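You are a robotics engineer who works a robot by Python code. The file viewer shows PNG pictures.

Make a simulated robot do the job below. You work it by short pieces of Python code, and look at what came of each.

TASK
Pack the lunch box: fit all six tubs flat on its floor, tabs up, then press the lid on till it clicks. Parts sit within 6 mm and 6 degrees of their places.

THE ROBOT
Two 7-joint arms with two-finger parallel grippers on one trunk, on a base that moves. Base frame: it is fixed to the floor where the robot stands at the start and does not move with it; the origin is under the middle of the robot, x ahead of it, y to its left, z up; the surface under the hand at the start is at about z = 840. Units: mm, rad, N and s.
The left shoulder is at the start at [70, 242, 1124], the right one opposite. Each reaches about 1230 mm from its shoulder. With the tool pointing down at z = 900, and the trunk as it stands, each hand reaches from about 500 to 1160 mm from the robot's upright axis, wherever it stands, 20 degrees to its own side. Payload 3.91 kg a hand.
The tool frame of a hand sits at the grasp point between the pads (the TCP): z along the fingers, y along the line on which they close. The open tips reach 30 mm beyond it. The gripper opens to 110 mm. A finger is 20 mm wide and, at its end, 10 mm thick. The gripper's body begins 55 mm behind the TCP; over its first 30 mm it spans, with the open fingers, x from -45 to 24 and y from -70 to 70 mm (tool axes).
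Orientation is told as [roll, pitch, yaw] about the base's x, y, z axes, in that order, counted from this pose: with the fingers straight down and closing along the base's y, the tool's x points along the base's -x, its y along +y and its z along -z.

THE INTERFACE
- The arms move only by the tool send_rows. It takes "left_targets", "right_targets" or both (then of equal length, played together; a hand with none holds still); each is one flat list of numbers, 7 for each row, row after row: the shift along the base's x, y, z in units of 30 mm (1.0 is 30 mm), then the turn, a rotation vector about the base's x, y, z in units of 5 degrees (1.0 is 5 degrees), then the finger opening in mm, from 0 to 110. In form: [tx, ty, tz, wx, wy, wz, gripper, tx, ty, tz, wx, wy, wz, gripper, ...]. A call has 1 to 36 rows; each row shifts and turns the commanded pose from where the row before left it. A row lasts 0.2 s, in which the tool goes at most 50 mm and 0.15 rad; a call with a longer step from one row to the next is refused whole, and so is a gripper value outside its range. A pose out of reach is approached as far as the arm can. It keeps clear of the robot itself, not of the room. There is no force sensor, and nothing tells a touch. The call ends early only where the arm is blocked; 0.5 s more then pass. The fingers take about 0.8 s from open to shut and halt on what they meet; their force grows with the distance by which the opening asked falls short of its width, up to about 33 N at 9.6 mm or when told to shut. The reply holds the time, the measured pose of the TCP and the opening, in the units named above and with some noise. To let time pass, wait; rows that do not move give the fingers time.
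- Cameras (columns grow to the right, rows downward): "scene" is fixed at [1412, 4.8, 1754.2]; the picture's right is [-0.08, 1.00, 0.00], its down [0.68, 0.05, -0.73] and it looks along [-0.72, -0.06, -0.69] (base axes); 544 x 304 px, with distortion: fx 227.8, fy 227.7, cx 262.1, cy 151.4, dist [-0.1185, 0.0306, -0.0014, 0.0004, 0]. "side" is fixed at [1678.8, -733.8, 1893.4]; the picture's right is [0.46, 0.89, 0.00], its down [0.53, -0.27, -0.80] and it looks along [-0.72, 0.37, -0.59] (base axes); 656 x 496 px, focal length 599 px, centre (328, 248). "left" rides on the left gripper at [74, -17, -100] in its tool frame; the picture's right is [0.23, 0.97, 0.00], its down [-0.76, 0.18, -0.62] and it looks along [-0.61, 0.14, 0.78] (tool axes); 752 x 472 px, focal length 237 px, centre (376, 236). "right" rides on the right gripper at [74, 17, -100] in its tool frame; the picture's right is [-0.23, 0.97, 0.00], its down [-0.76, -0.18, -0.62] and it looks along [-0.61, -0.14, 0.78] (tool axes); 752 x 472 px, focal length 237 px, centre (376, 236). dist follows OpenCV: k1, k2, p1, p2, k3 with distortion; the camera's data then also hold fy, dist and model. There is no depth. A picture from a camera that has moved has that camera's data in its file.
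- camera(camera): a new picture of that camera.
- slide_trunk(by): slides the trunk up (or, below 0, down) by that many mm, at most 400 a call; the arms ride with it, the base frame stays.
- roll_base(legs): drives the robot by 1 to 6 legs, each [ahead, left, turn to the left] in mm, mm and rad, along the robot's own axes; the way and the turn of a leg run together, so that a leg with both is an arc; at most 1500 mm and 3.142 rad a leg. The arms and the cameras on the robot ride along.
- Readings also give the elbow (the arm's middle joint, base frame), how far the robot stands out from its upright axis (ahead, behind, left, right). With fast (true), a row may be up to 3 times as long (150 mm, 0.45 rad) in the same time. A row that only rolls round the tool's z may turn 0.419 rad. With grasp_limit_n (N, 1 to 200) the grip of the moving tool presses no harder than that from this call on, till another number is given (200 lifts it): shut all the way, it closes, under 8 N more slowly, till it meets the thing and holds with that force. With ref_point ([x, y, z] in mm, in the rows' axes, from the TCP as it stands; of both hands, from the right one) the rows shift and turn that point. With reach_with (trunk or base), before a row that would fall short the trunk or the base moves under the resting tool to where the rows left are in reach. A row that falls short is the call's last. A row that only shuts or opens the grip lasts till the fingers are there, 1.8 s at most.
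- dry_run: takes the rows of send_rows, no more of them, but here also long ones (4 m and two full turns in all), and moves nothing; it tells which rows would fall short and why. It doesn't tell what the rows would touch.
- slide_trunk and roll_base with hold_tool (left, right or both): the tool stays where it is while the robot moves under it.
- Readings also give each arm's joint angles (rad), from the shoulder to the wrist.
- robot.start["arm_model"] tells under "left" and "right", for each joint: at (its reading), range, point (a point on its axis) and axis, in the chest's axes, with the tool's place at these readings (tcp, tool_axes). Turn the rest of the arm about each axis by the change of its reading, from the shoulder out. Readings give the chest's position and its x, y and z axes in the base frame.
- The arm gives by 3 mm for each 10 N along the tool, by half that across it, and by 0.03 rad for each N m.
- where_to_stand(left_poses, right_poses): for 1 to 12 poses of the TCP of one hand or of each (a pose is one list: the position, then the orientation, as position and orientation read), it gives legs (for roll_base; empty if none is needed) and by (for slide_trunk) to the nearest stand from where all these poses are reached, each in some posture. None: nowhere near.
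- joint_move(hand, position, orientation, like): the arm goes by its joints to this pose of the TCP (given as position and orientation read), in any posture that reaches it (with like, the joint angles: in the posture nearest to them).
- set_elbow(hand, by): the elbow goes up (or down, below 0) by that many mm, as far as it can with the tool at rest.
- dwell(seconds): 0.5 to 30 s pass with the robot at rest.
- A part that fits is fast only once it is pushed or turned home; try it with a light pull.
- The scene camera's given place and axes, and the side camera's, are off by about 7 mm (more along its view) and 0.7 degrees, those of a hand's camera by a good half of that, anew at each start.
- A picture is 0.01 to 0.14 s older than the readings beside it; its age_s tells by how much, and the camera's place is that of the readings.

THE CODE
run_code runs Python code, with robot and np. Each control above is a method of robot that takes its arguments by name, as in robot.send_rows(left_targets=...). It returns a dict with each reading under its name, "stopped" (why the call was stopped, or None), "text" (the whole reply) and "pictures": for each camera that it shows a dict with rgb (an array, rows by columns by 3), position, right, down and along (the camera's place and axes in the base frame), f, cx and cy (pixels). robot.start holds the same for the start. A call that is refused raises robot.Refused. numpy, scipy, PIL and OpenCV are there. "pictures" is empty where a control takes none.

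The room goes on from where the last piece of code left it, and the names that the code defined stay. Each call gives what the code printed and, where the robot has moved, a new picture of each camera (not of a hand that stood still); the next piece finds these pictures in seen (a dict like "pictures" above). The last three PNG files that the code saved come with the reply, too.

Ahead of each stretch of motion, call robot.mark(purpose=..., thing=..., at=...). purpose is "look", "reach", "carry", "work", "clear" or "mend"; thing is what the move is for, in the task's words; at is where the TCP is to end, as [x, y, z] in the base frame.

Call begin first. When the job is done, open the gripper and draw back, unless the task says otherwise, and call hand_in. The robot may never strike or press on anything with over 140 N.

Request:
begin()

```text
The code runs in /workdir/runs/start0.
time_s: 0.0
left_position: [830.2, 265.5, 1099.5]
left_orientation: [0.0, 0.002, 0.001]
left_finger_gap: 110.0
left_joint angles: [1.534, 0.77, -1.189, 1.634, -1.583, 1.923, -2.286]
left_elbow: [484.3, 595.1, 1123.3]
right_position: [765.0, -306.2, 1173.5]
right_orientation: [0.0, -0.001, -0.001]
right_finger_gap: 109.9
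right_joint angles: [1.604, 0.869, -1.136, 1.74, -1.473, 2.014, -2.244]
right_elbow: [445.6, -634.2, 1151.3]
trunk travel left (down, up): [-569.0, 371.0]
robot x, y, heading: [-4.2, 0.3, 0.002]
stands out: [895.0, 270.0, 690.0, 730.0]
chest position: [12.2, 0.6, 1123.3]
chest axes: [[0.9999, 0.0, -0.0104], [0.0, 1.0, 0.0003], [0.0104, -0.0003, 0.9999]]
at 0 s; pictures: scene, right, left, side
```

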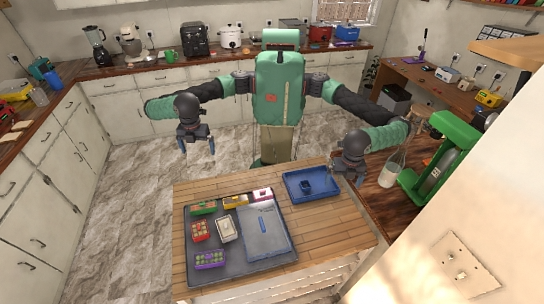

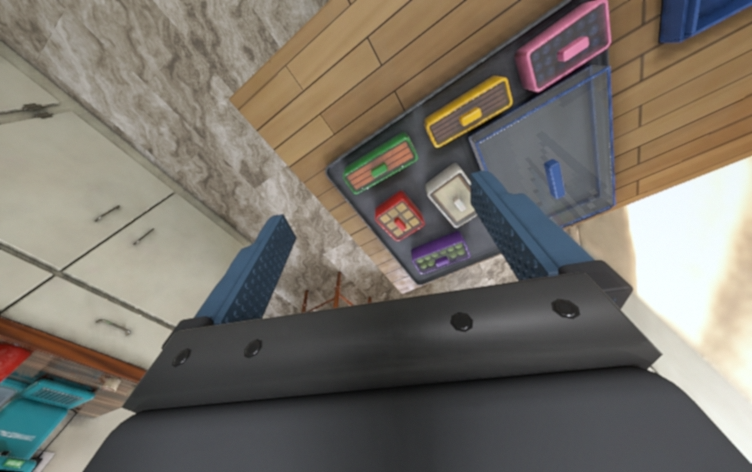

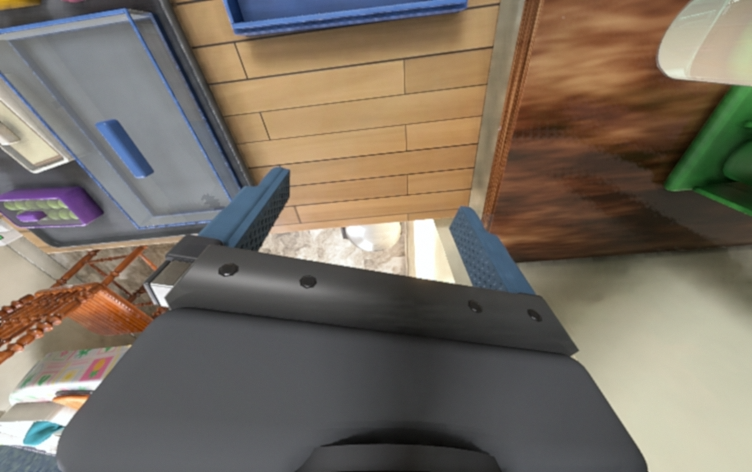

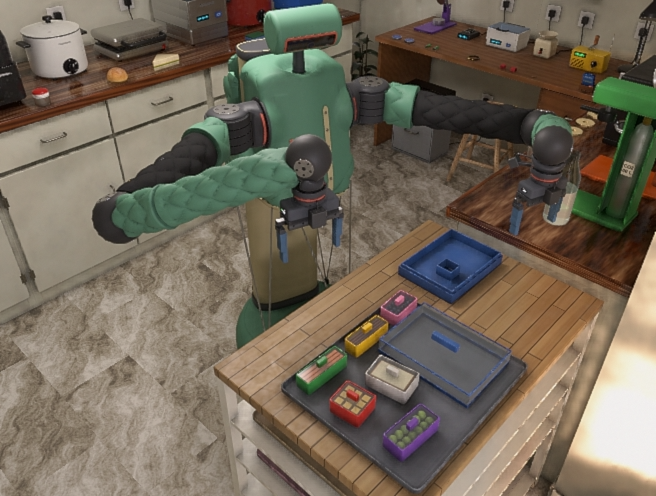

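```python
from PIL import Image
import cv2, json
print(robot.start.keys())
P=robot.start['pictures']
for k,v in P.items():
    print(k,{a:(b if a!='rgb' else b.shape) for a,b in v.items()})
def crop(img,box,s,name):
    im=Image.fromarray(img).crop(box); im=im.resize((im.width*s,im.height*s),Image.BICUBIC); im.save(name)
crop(P['side']['rgb'],(270,215,540,496),4,'a.png')
crop(P['scene']['rgb'],(165,150,385,304),6,'b.png')
crop(P['right']['rgb'],(320,0,752,300),3,'c.png')
print(robot.start['arm_model'])
```

```text
dict_keys(['stopped', 'text', 'time_s', 'left_position', 'left_orientation', 'left_finger_gap', 'left_joint angles', 'left_elbow', 'right_position', 'right_orientation', 'right_finger_gap', 'right_joint angles', 'right_elbow', 'trunk travel left (down, up)', 'robot x, y, heading', 'stands out', 'chest position', 'chest axes', 'pictures', 'arm_model'])
scene {'position': array([1412. ,    4.8, 1754.2]), 'right': array([-0.0789,  0.9969,  0.    ]), 'down': array([ 0.6842,  0.0542, -0.7273]), 'along': array([-0.725 , -0.0574, -0.6863]), 'f': 227.8, 'cx': 262.1, 'cy': 151.4, 'fy': 227.7, 'dist': array([-0.1185,  0.0306, -0.0014,  0.0004,  0.    ]), 'model': 'radial', 'age_s': 0.105, 'rgb': (304, 544, 3)}
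right {'position': array([ 693.2, -289.2, 1274.9]), 'right': array([ 0.2277,  0.9738, -0.0021]), 'down': array([ 0.7629, -0.1771,  0.6218]), 'along': array([ 0.6051, -0.1432, -0.7831]), 'f': 237.1, 'cx': 376.0, 'cy': 236.0, 'age_s': 0.034, 'rgb': (472, 752, 3)}
left {'position': array([ 756.9,  247.7, 1199.5]), 'right': array([-2.252e-01,  9.743e-01,  9.000e-04]), 'down': array([0.7639, 0.1761, 0.6208]), 'along': array([ 0.6047,  0.1406, -0.7839]), 'f': 237.1, 'cx': 376.0, 'cy': 236.0, 'age_s': 0.045, 'rgb': (472, 752, 3)}
side {'position': array([1678.8, -733.8, 1893.4]), 'right': array([0.4577, 0.8891, 0.    ]), 'down': array([ 0.5278, -0.2717, -0.8047]), 'along': array([-0.7155,  0.3683, -0.5937]), 'f': 599.1, 'cx': 328.0, 'cy': 248.0, 'age_s': 0.074, 'rgb': (496, 656, 3)}
{'left': {'at': [1.53484, 0.77039, -1.18874, 1.63345, -1.58284, 1.92283, -2.2869], 'range': [[-1.15192, 2.96706], [-0.40143, 2.56563], [-2.56563, 2.56563], [0.03491, 2.51327], [-2.86234, 2.86234], [-2.00713, 2.00713], [-3.00197, 3.00197]], 'point': [[58.4, 156.2, 1.3], [58.4, 242.9, 1.3], [174.7, 355.9, -1.7], [470.7, 594.8, 4.4], [596.1, 505.9, 61.6], [802.9, 265.6, 182.7], [804.0, 265.6, 127.7]], 'axis': [[0.0, -1.0, 0.0003], [0.0256, 0.0003, 0.9997], [-0.7174, -0.6964, 0.0186], [0.2358, -0.2679, -0.9342], [-0.6093, 0.7081, -0.3569], [0.7542, 0.6565, 0.015], [-0.0197, -0.0002, 0.9998]], 'slides': [False, False, False, False, False, False, False], 'tcp': [806.7, 265.6, -7.2], 'tool_axes': [[-0.9998, 0.0, -0.0197], [0.0, 1.0, 0.0002], [0.0197, 0.0002, -0.9998]]}, 'right': {'at': [1.60378, 0.86917, -1.13673, 1.74027, -1.47306, 2.01359, -2.24537], 'range': [[-1.15192, 2.96706], [-0.40143, 2.56563], [-2.56563, 2.56563], [0.03491, 2.51327], [-2.86234, 2.86234], [-2.00713, 2.00713], [-3.00197, 3.00197]],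 'point': [[58.4, -155.5, 1.4], [58.4, -242.1, 1.4], [163.0, -366.0, 6.0], [432.1, -633.4, 33.4], [548.7, -544.9, 107.3], [737.3, -305.2, 256.3], [738.4, -305.2, 201.3]], 'axis': [[0.0, -1.0, 0.0003], [0.0433, -0.0003, -0.9991], [0.6448, -0.7638, 0.0282], [-0.3602, -0.2711, 0.8926], [0.5557, 0.7062, 0.4388], [-0.7809, 0.6245, -0.0162], [0.0198, -0.0011, -0.9998]], 'slides': [False, False, False, False, False, False, False], 'tcp': [741.1, -305.4, 66.3], 'tool_axes': [[-0.9998, -0.0001, -0.0198], [-0.0001, 1.0, -0.0011], [0.0198, -0.0011, -0.9998]]}}
at 0 s; pictures: a.png, b.png, c.png
```

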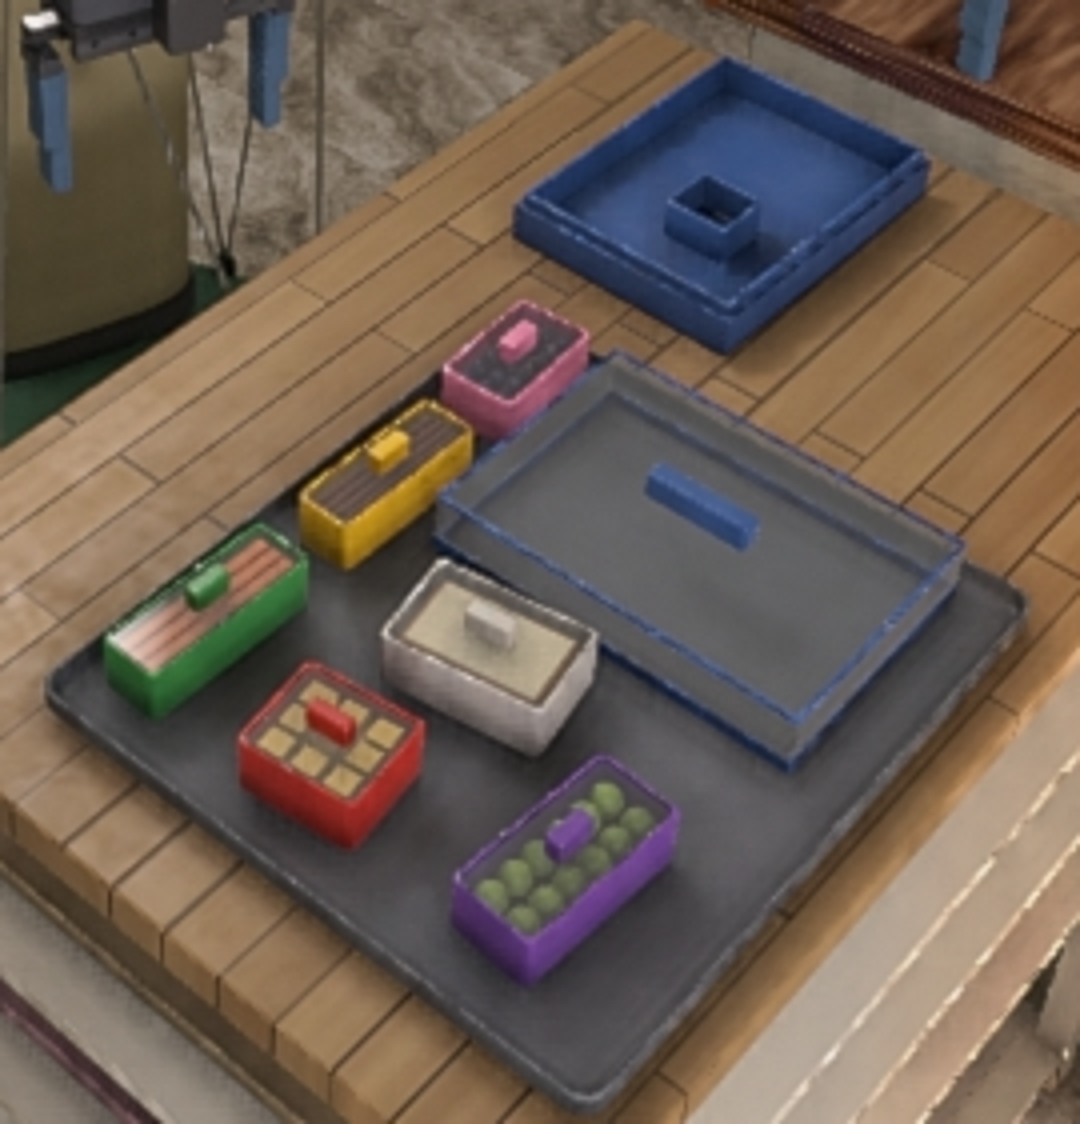

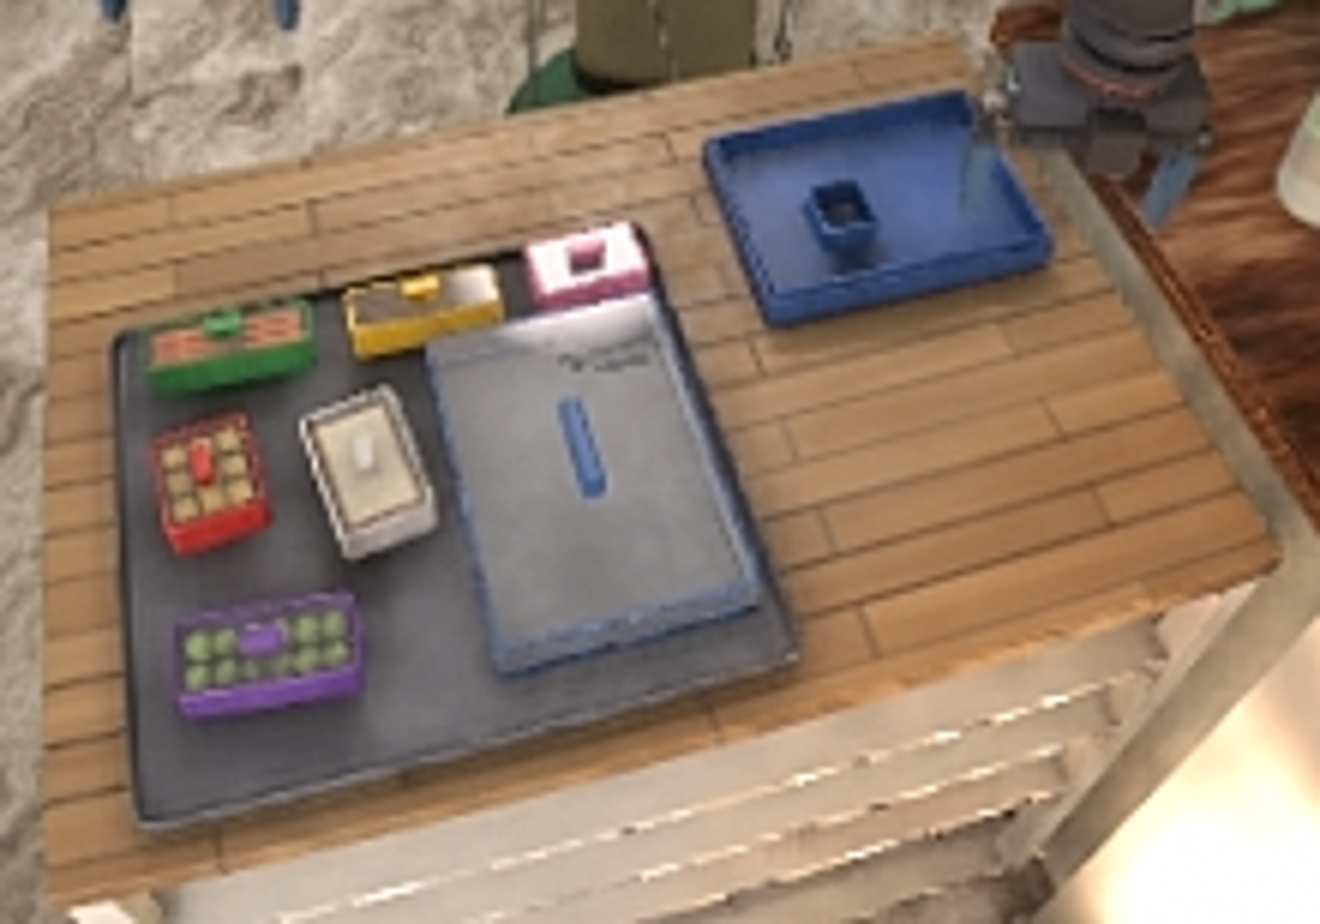

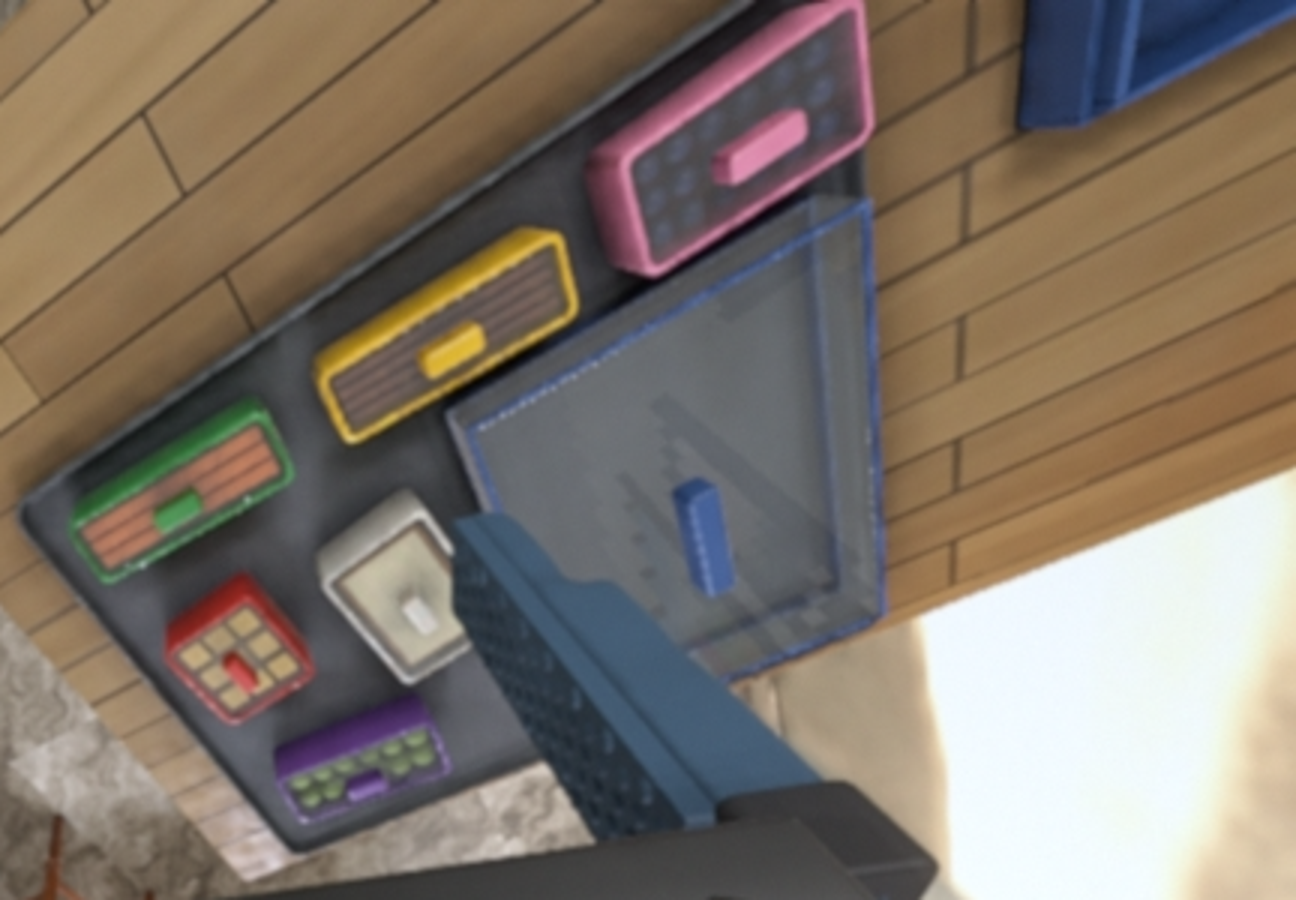

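```python
import time
def grab(cam,n=8):
    ims=[];ps=[]
    for i in range(n):
        r=robot.camera(camera=cam); p=r['pictures'][cam]; ims.append(p['rgb'].astype(np.float32)); ps.append(p)
    q=dict(ps[-1]); q['rgb']=np.clip(np.mean(ims,0)+.5,0,255).astype(np.uint8); q['all']=ims
    for k in ['position','right','down','along']:
        q[k]=np.mean([p[k] for p in ps],0)
    return q
C0={c:grab(c,10) for c in ['scene','side','right','left']}
for c in C0:
    print(c,[C0[c][k] for k in ['position','right','down','along']], np.std(C0[c]['all'],0).mean())
crop(C0['side']['rgb'],(385,220,515,315),10,'a.png')
crop(C0['side']['rgb'],(275,280,455,470),7,'b.png')
crop(C0['left']['rgb'],(0,0,500,280),3,'c.png')
```

```text
scene [array([1412. ,    4.8, 1754.2]), array([-0.0789,  0.9969,  0.    ]), array([ 0.6842,  0.0542, -0.7273]), array([-0.725 , -0.0574, -0.6863])] 0.74416834
side [array([1678.8, -733.8, 1893.4]), array([0.4577, 0.8891, 0.    ]), array([ 0.5278, -0.2717, -0.8047]), array([-0.7155,  0.3683, -0.5937])] 0.70594406
right [array([ 693.2, -289.2, 1274.9]), array([ 0.2277,  0.9738, -0.0021]), array([ 0.7629, -0.1771,  0.6218]), array([ 0.6051, -0.1432, -0.7831])] 3.8962934
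left [array([ 756.9,  247.7, 1199.5]), array([-2.252e-01,  9.743e-01,  9.000e-04]), array([0.7639, 0.1761, 0.6208]), array([ 0.6047,  0.1406, -0.7839])] 5.4850574
at 0 s; pictures: a.png, b.png, c.png
```

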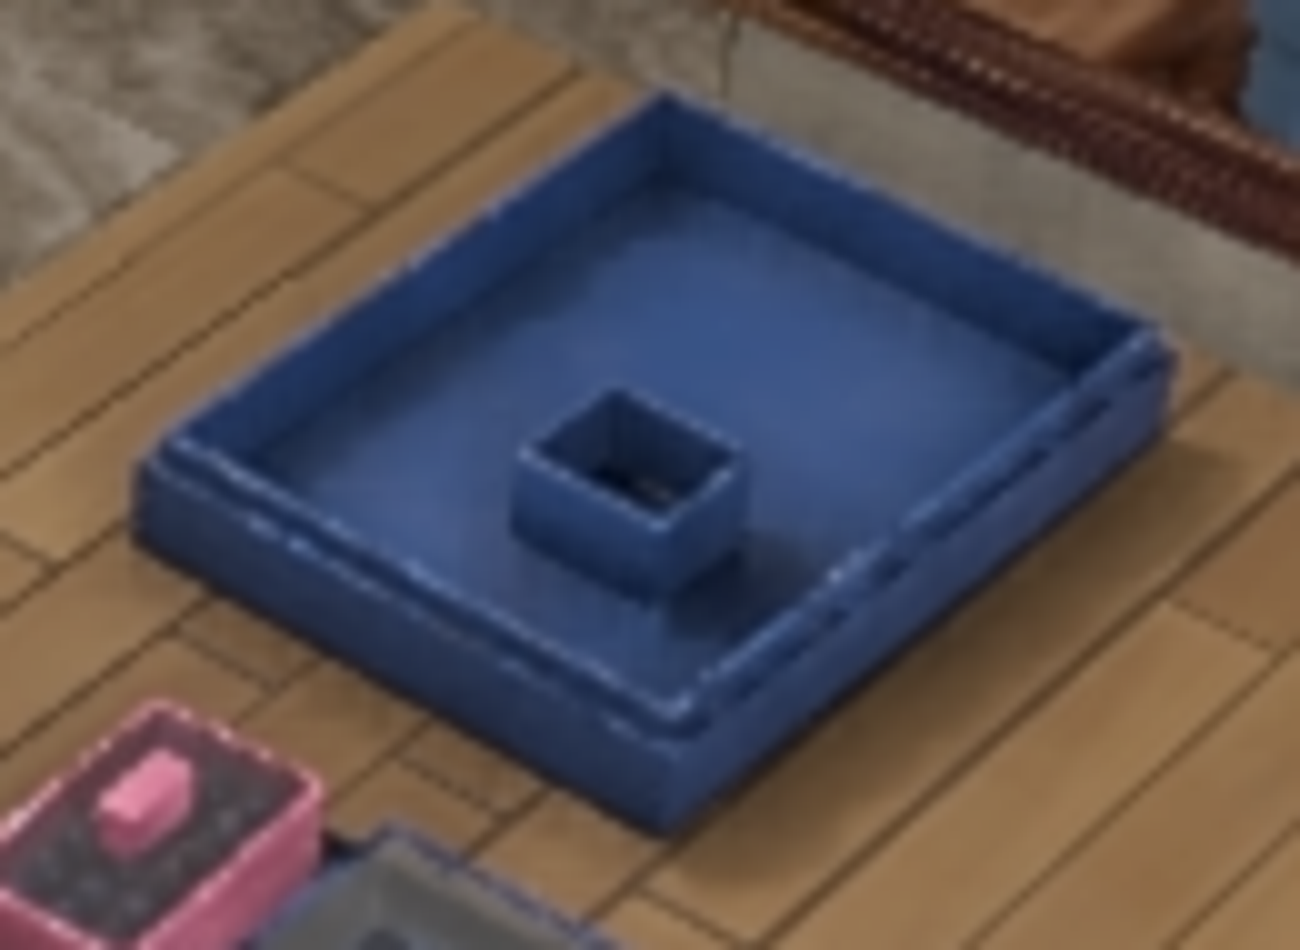

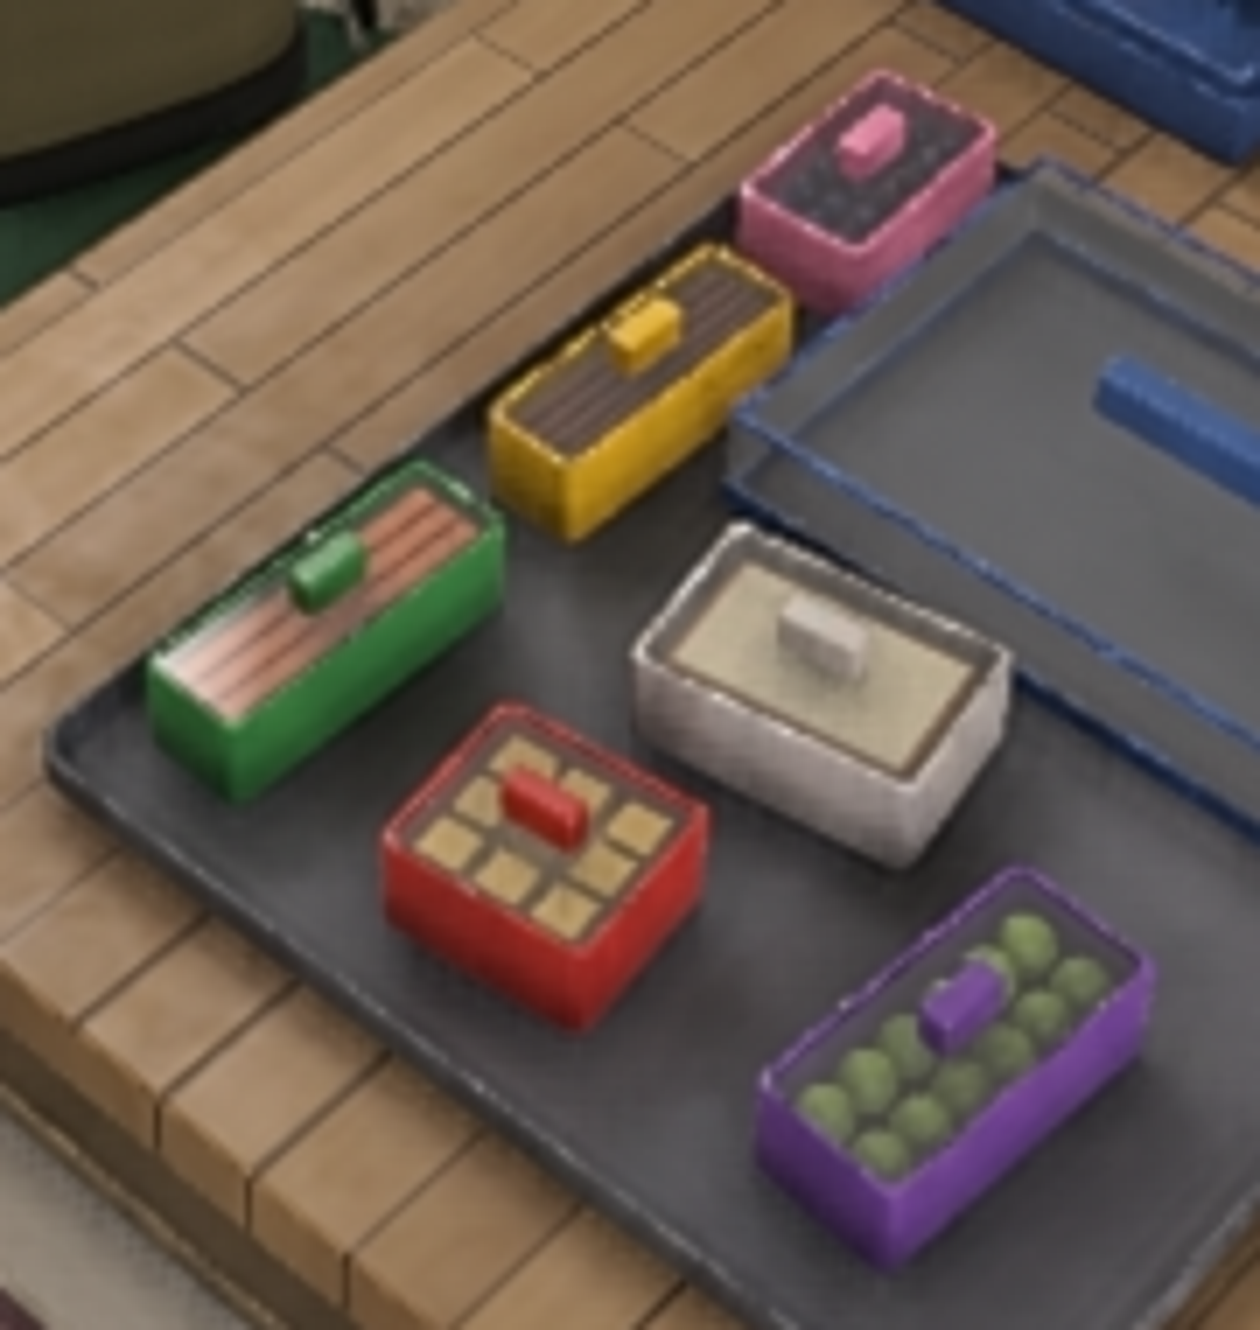

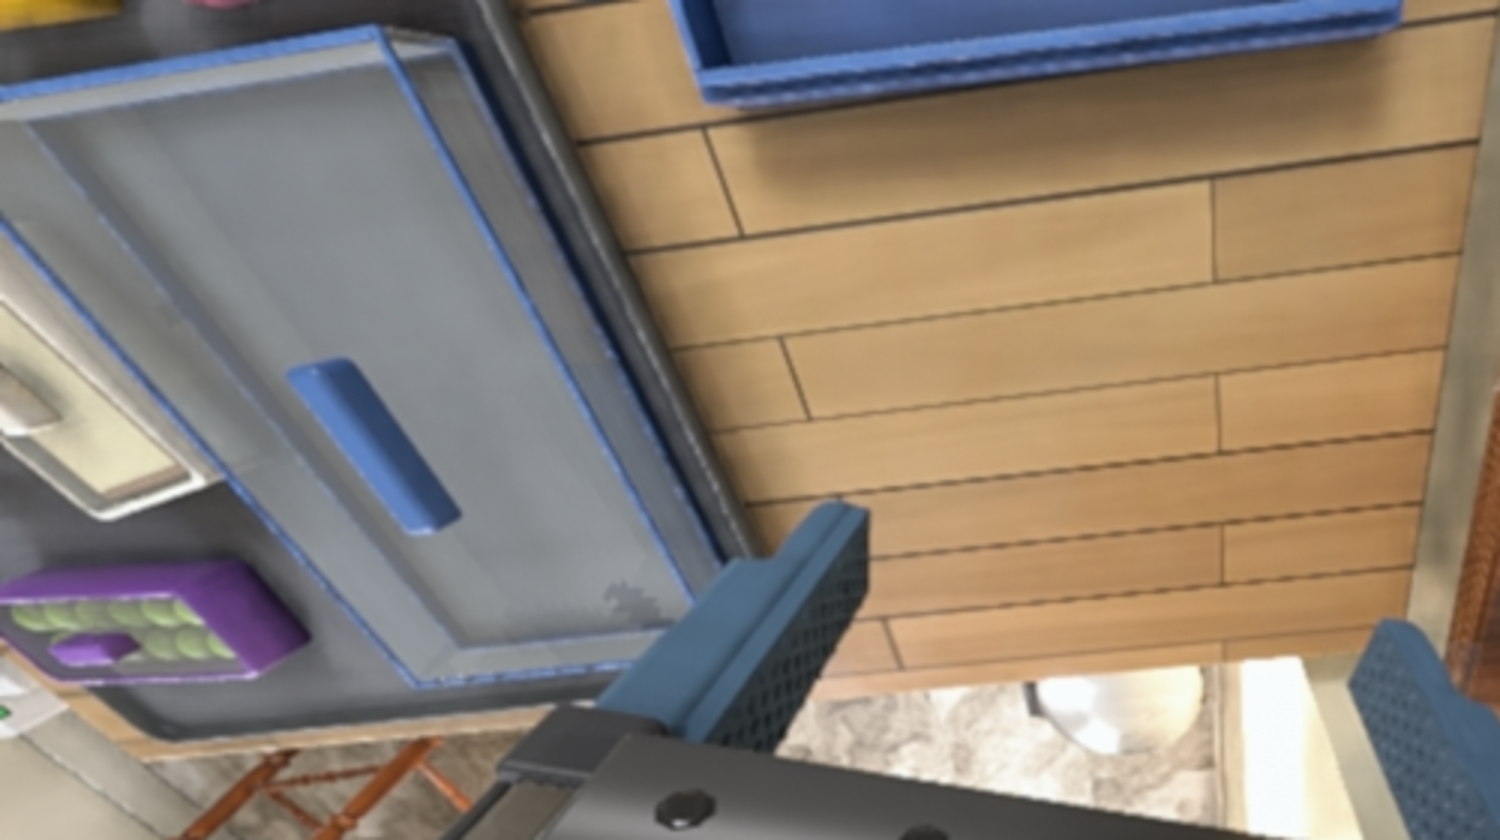

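```python
from scipy.spatial.transform import Rotation as Rot
from scipy.optimize import least_squares
def camR(c):
    R=np.array([c['right'],c['down'],c['along']],float)
    U,_,Vt=np.linalg.svd(R); return U@Vt
def proj(c,X):
    X=np.atleast_2d(np.asarray(X,float)); q=(X-np.asarray(c['position']))@camR(c).T
    x=q[:,0]/q[:,2]; y=q[:,1]/q[:,2]
    if 'dist' in c:
        k1,k2,p1,p2,k3=c['dist']; r2=x*x+y*y; rad=1+k1*r2+k2*r2*r2+k3*r2**3
        x,y=x*rad+2*p1*x*y+p2*(r2+2*x*x), y*rad+p1*(r2+2*y*y)+2*p2*x*y
    return np.stack([c['f']*x+c['cx'],c.get('fy',c['f'])*y+c['cy']],1)
def ray(c,uv):
    uv=np.atleast_2d(np.asarray(uv,float))
    if 'dist' in c:
        K=np.array([[c['f'],0,c['cx']],[0,c.get('fy',c['f']),c['cy']],[0,0,1]])
        n=cv2.undistortPointsIter(uv.reshape(-1,1,2),K,np.array(c['dist']),None,None,(3,50,1e-9)).reshape(-1,2)
    else: n=(uv-[c['cx'],c['cy']])/c['f']
    d=np.c_[n,np.ones(len(n))]@camR(c); return d/np.linalg.norm(d,axis=1,keepdims=True)
def onz(c,uv,z):
    d=ray(c,uv); p=np.asarray(c['position']); return p+d*((z-p[2])/d[:,2])[:,None]
def tri(obs):
    A=np.zeros((3,3));b=np.zeros(3)
    for c,uv in obs:
        d=ray(c,uv)[0]; M=np.eye(3)-np.outer(d,d); A+=M;b+=M@np.asarray(c['position'])
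    X=np.linalg.solve(A,b); return X,[np.round(proj(c,X)[0]-uv,1) for c,uv in obs]
def ortho(c,z,xr,yr,s=2,name=None,grid=20):
    # rows: x increasing downward, cols: y increasing to the right
    xs=np.arange(xr[0],xr[1],1/s); ys=np.arange(yr[0],yr[1],1/s)
    XX,YY=np.meshgrid(xs,ys,indexing='ij')
    uv=proj(c,np.stack([XX.ravel(),YY.ravel(),np.full(XX.size,z)],1)).astype(np.float32)-0.5
    im=cv2.remap(c['rgb'],uv[:,0].reshape(XX.shape),uv[:,1].reshape(XX.shape),cv2.INTER_CUBIC)
    if grid:
        for x in range(int(np.ceil(xr[0]/grid)*grid),int(xr[1]),grid):
            r=int((x-xr[0])*s); cv2.line(im,(0,r),(8,r),(255,255,0),1); cv2.putText(im,str(x),(10,r+4),0,0.35,(255,255,0),1)
        for y in range(int(np.ceil(yr[0]/grid)*grid),int(yr[1]),grid):
            r=int((y-yr[0])*s); cv2.line(im,(r,0),(r,8),(255,255,0),1); cv2.putText(im,str(y),(r-12,20),0,0.35,(255,255,0),1)
    if name: Image.fromarray(im).save(name)
    return im
def cp(p,box,s): return np.array([box[0]+p[0]/s,box[1]+p[1]/s])
S=C0['side'];SC=C0['scene'];R0=C0['right'];L0=C0['left']
sb=lambda p:cp(p,(275,280),7); rb=lambda p:cp(p,(320,0),3); sa=lambda p:cp(p,(385,220),10); lb=lambda p:cp(p,(0,0),3); cb=lambda p:cp(p,(165,150),6); s4=lambda p:cp(p,(270,215),4)
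for n,o in {
 'yellow c':[(S,sb((572,457))),(R0,rb((352,441)))],
 'yellow c2':[(S,sb((793,297))),(R0,rb((577,310)))],
 'green c':[(S,sb((235,724))),(R0,rb((108,580)))],
 'pink c':[(S,sb((856,251))),(R0,rb((650,275)))],
 'red c':[(S,sb((582,952))),(R0,rb((233,722)))],
 'purple c':[(S,sb((893,1188))),(R0,rb((303,820)))],
 'purple c2':[(S,sb((1153,970))),(R0,rb((450,770))),(L0,lb((250,677)))],
 'lid c':[(S,s4((612,355))),(R0,rb((866,205))),(L0,lb((378,30)))],
 'lid c2':[(S,s4((797,722))),(L0,lb((417,684)))],
 'box c':[(S,sa((682,712))),(L0,lb((700,72))),(SC,cb((770,295)))],
 'box cb':[(S,sa((665,835))),(R0,rb((1020,128))),(SC,cb((775,326)))],
 'plank':[(S,sa((645,897))),(R0,rb((967,170))),(L0,lb((705,128)))],
}.items(): print(n,*tri(o))
ortho(S,880,(540,1100),(-360,360),2,'a.png',40)
ortho(R0,880,(700,1100),(-360,100),3,'b.png',40)
ortho(SC,880,(540,1100),(-360,360),2,'c.png',40)
```

```text
yellow c [ 836.04287661 -223.9268943   889.04626065] [array([ 0.5, -0.2]), array([-0.8, -0.1])]
yellow c2 [ 799.35480132 -113.82813769  883.93722508] [array([ 0.9, -0.5]), array([-1.9,  0. ])]
green c [ 886.9633945  -373.10761196  888.130548  ] [array([ 0.1, -0. ]), array([-0.2, -0. ])]
pink c [791.32502227 -83.19718888 886.08215038] [array([ 0.8, -0.6]), array([-2. ,  0.1])]
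red c [1012.35065989 -319.56150033  889.99890445] [array([ 0.8, -0.2]), array([-0.8, -0.1])]
purple c [1121.85436764 -283.07488346  891.61163295] [array([ 0.8, -0.3]), array([-0.7, -0.2])]
purple c2 [1091.554388   -171.1973887   885.51401703] [array([ 1.4, -0.4]), array([-1.5, -2.3]), array([-1.7,  2.4])]
lid c [782.8246541    3.60204989 884.25631311] [array([ 2.3, -0.8]), array([-4.4, -1. ]), array([-3.1, -1.1])]
lid c2 [1070.80273304  -81.58426121  884.10037049] [array([0.5, 0.1]), array([-0.7, -0.5])]
box c [774.79794638 101.11756832 868.62296424] [array([0.8, 3. ]), array([2.9, 5.3]), array([-0.1, -2.5])]
box cb [780.23129156 106.61212682 831.23790961] [array([3.6, 2.1]), array([-3.6,  0.3]), array([-0.6, -2.1])]
plank [790.29716745  83.66009307 837.53435843] [array([ 1.2, -0.9]), array([-3.2, -0.5]), array([-0.5,  0.8])]
at 0 s; pictures: a.png, b.png, c.png
```

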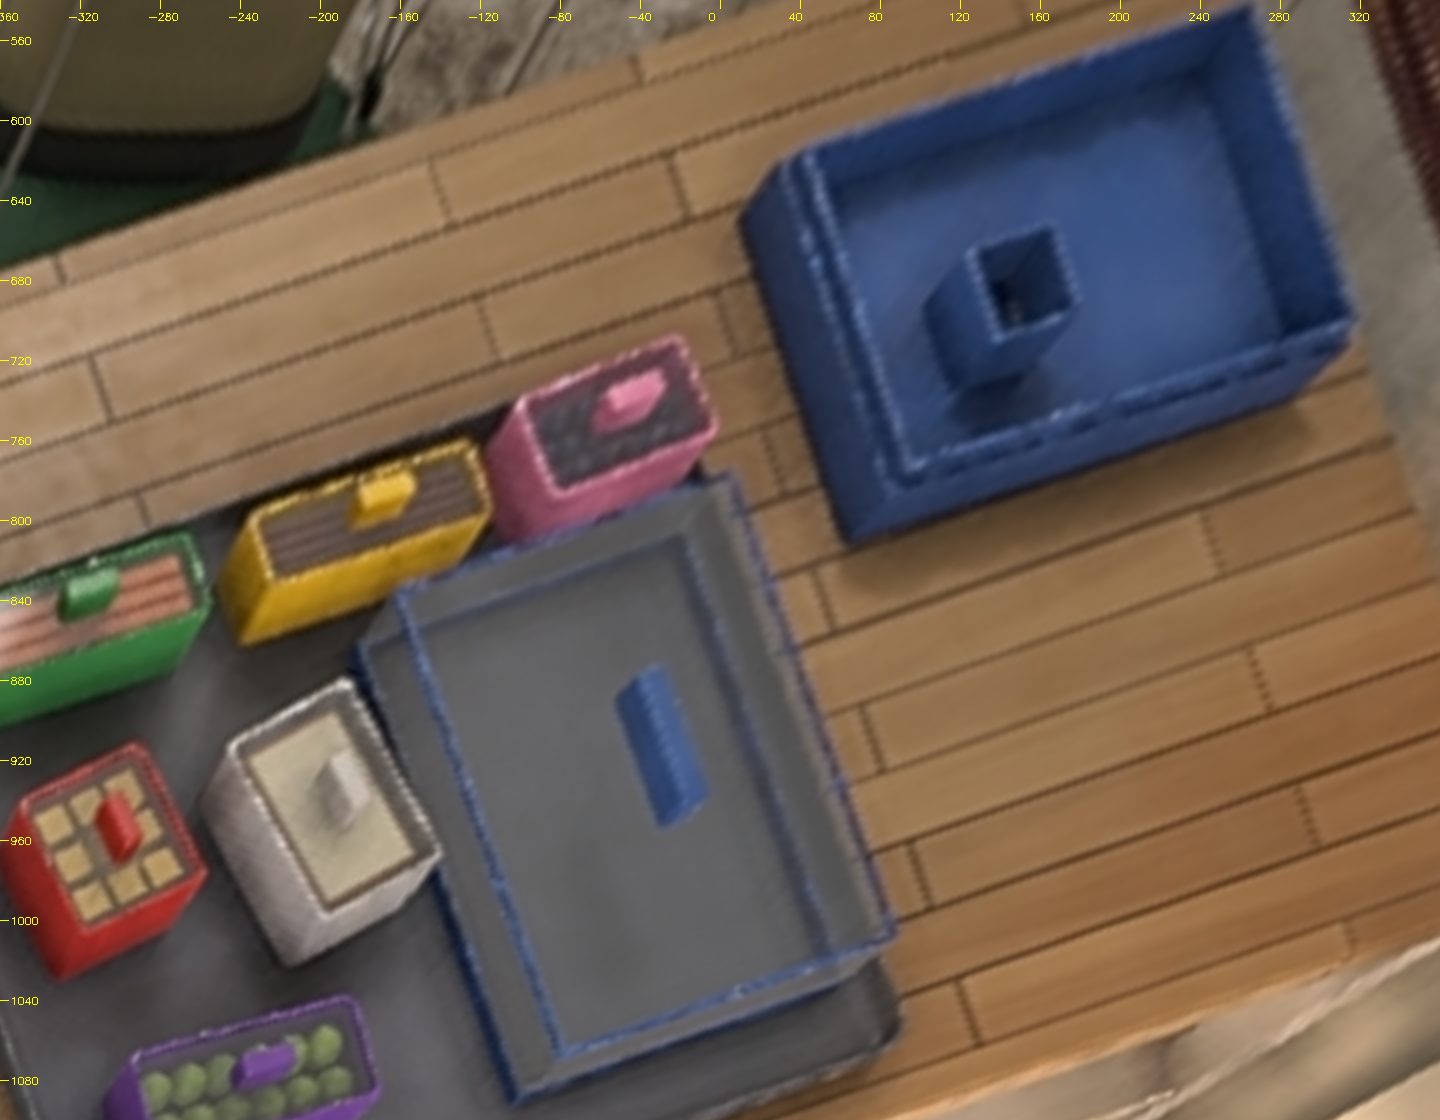

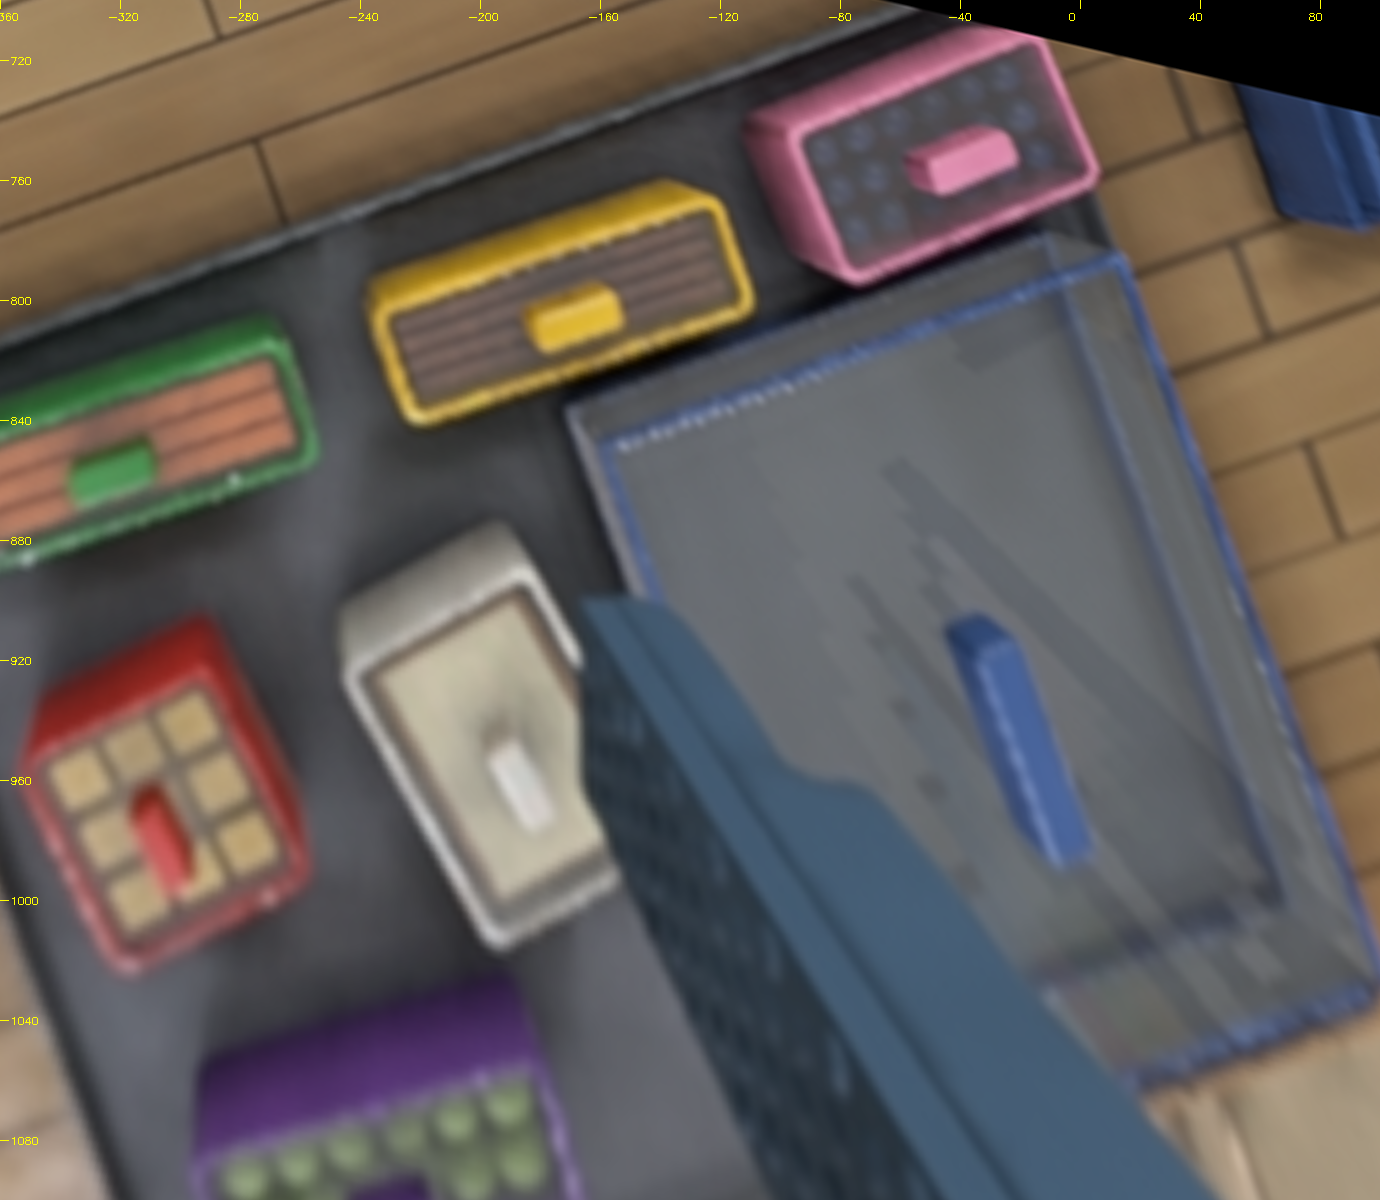

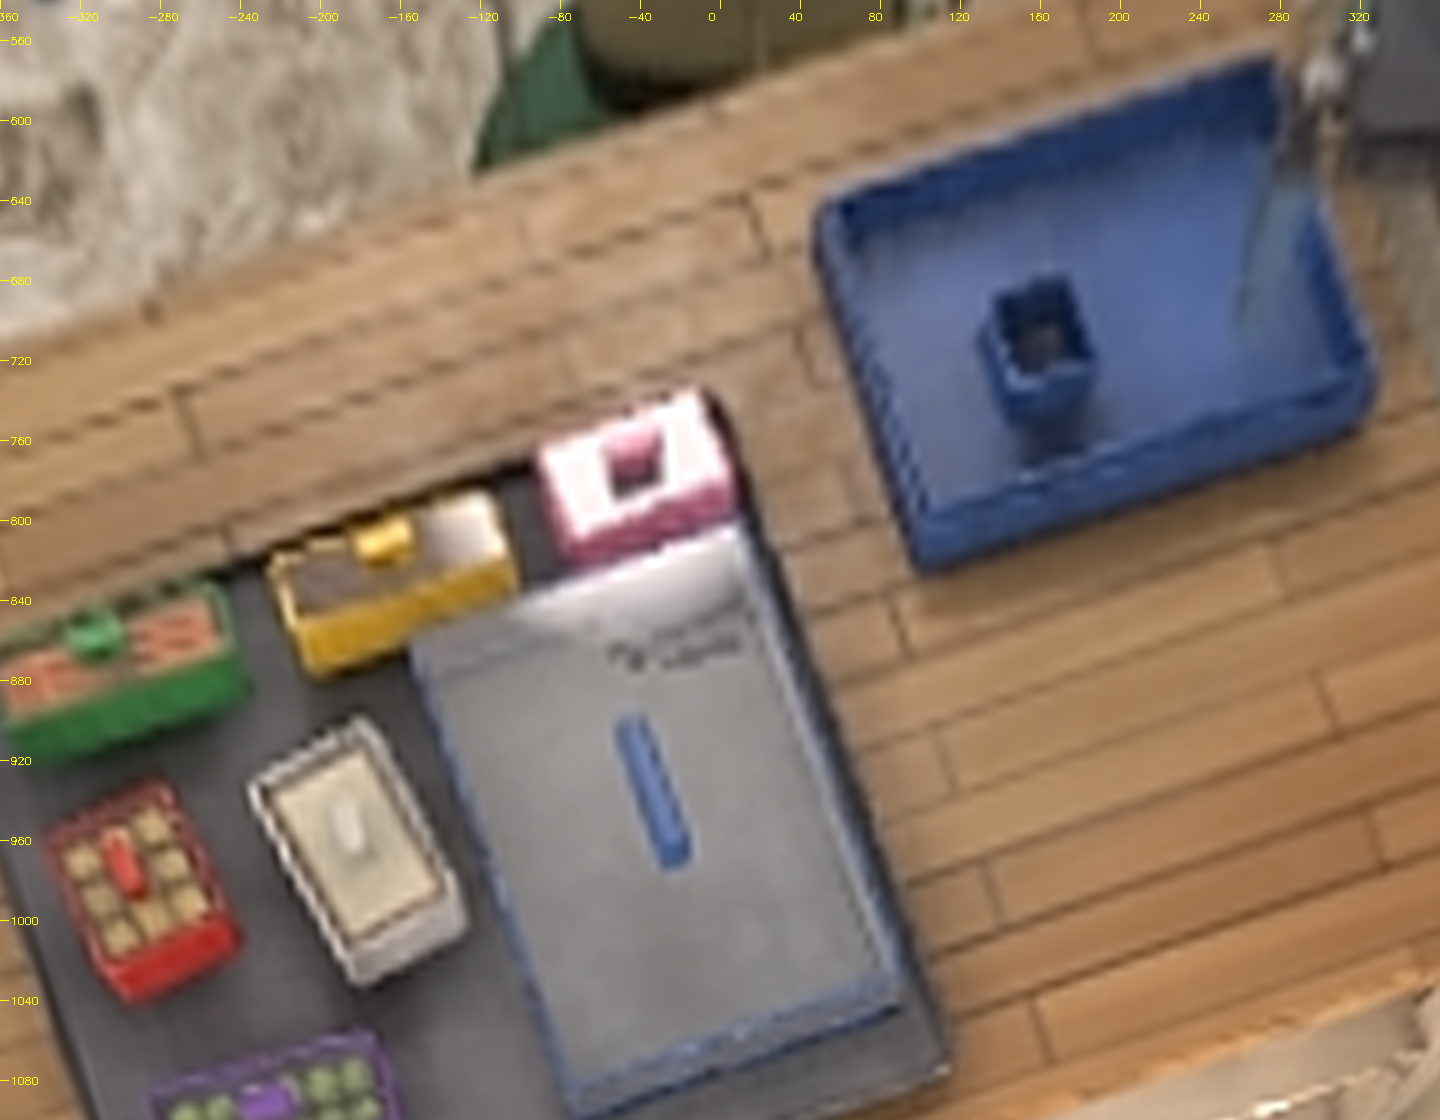

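```python
ims=[ortho(c,840,(560,1160),(-480,420),1.0,None,50) for c in (S,SC,R0,L0)]
Image.fromarray(np.vstack([np.hstack(ims[:2]),np.hstack(ims[2:])])).save('a.png')
def toolR(o):
    return Rot.from_euler('xyz',o).as_matrix()@np.diag([-1.,1,-1])
def fingers(pos,ori,gap):
    R=toolR(ori); out=[]
    for s in (-1,1):
        pts=np.array([[x,s*(gap/2+t),30] for x,t in [(-10,0),(10,0),(10,10),(-10,10)]])
        out.append(np.array(pos)+pts@R.T)
    return out
def draw(c,polys,box,s,name=None,col=(255,0,0),closed=True,gamma=1):
    src=c['rgb'] if gamma==1 else (255*(c['rgb']/255.)**gamma).astype(np.uint8)
    im=Image.fromarray(src).crop(box); im=np.array(im.resize((im.width*s,im.height*s),Image.BICUBIC))
    for P_ in polys:
        uv=(proj(c,P_)-box[:2])*s-0.5
        cv2.polylines(im,[np.round(uv*16).astype(np.int32)],closed,col,1,cv2.LINE_AA,4)
    if name: Image.fromarray(im).save(name)
    return im
st=robot.start
FR=fingers(st['right_position'],st['right_orientation'],110); FL=fingers(st['left_position'],st['left_orientation'],110)
a=draw(S,FR,(265,205,355,275),8); b=draw(S,FL,(495,180,585,250),8); c=draw(SC,FR,(170,120,230,166),12); d=draw(SC,FL,(312,155,372,201),12)
Image.fromarray(np.vstack([np.hstack([a,b]),np.hstack([c,d])])).save('b.png')
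a=draw(R0,FR,(200,140,600,330),4); b=draw(L0,FL,(170,140,570,330),4)
Image.fromarray(np.vstack([a,b])).save('c.png')
```

```text
at 0 s; pictures: a.png, b.png, c.png
```

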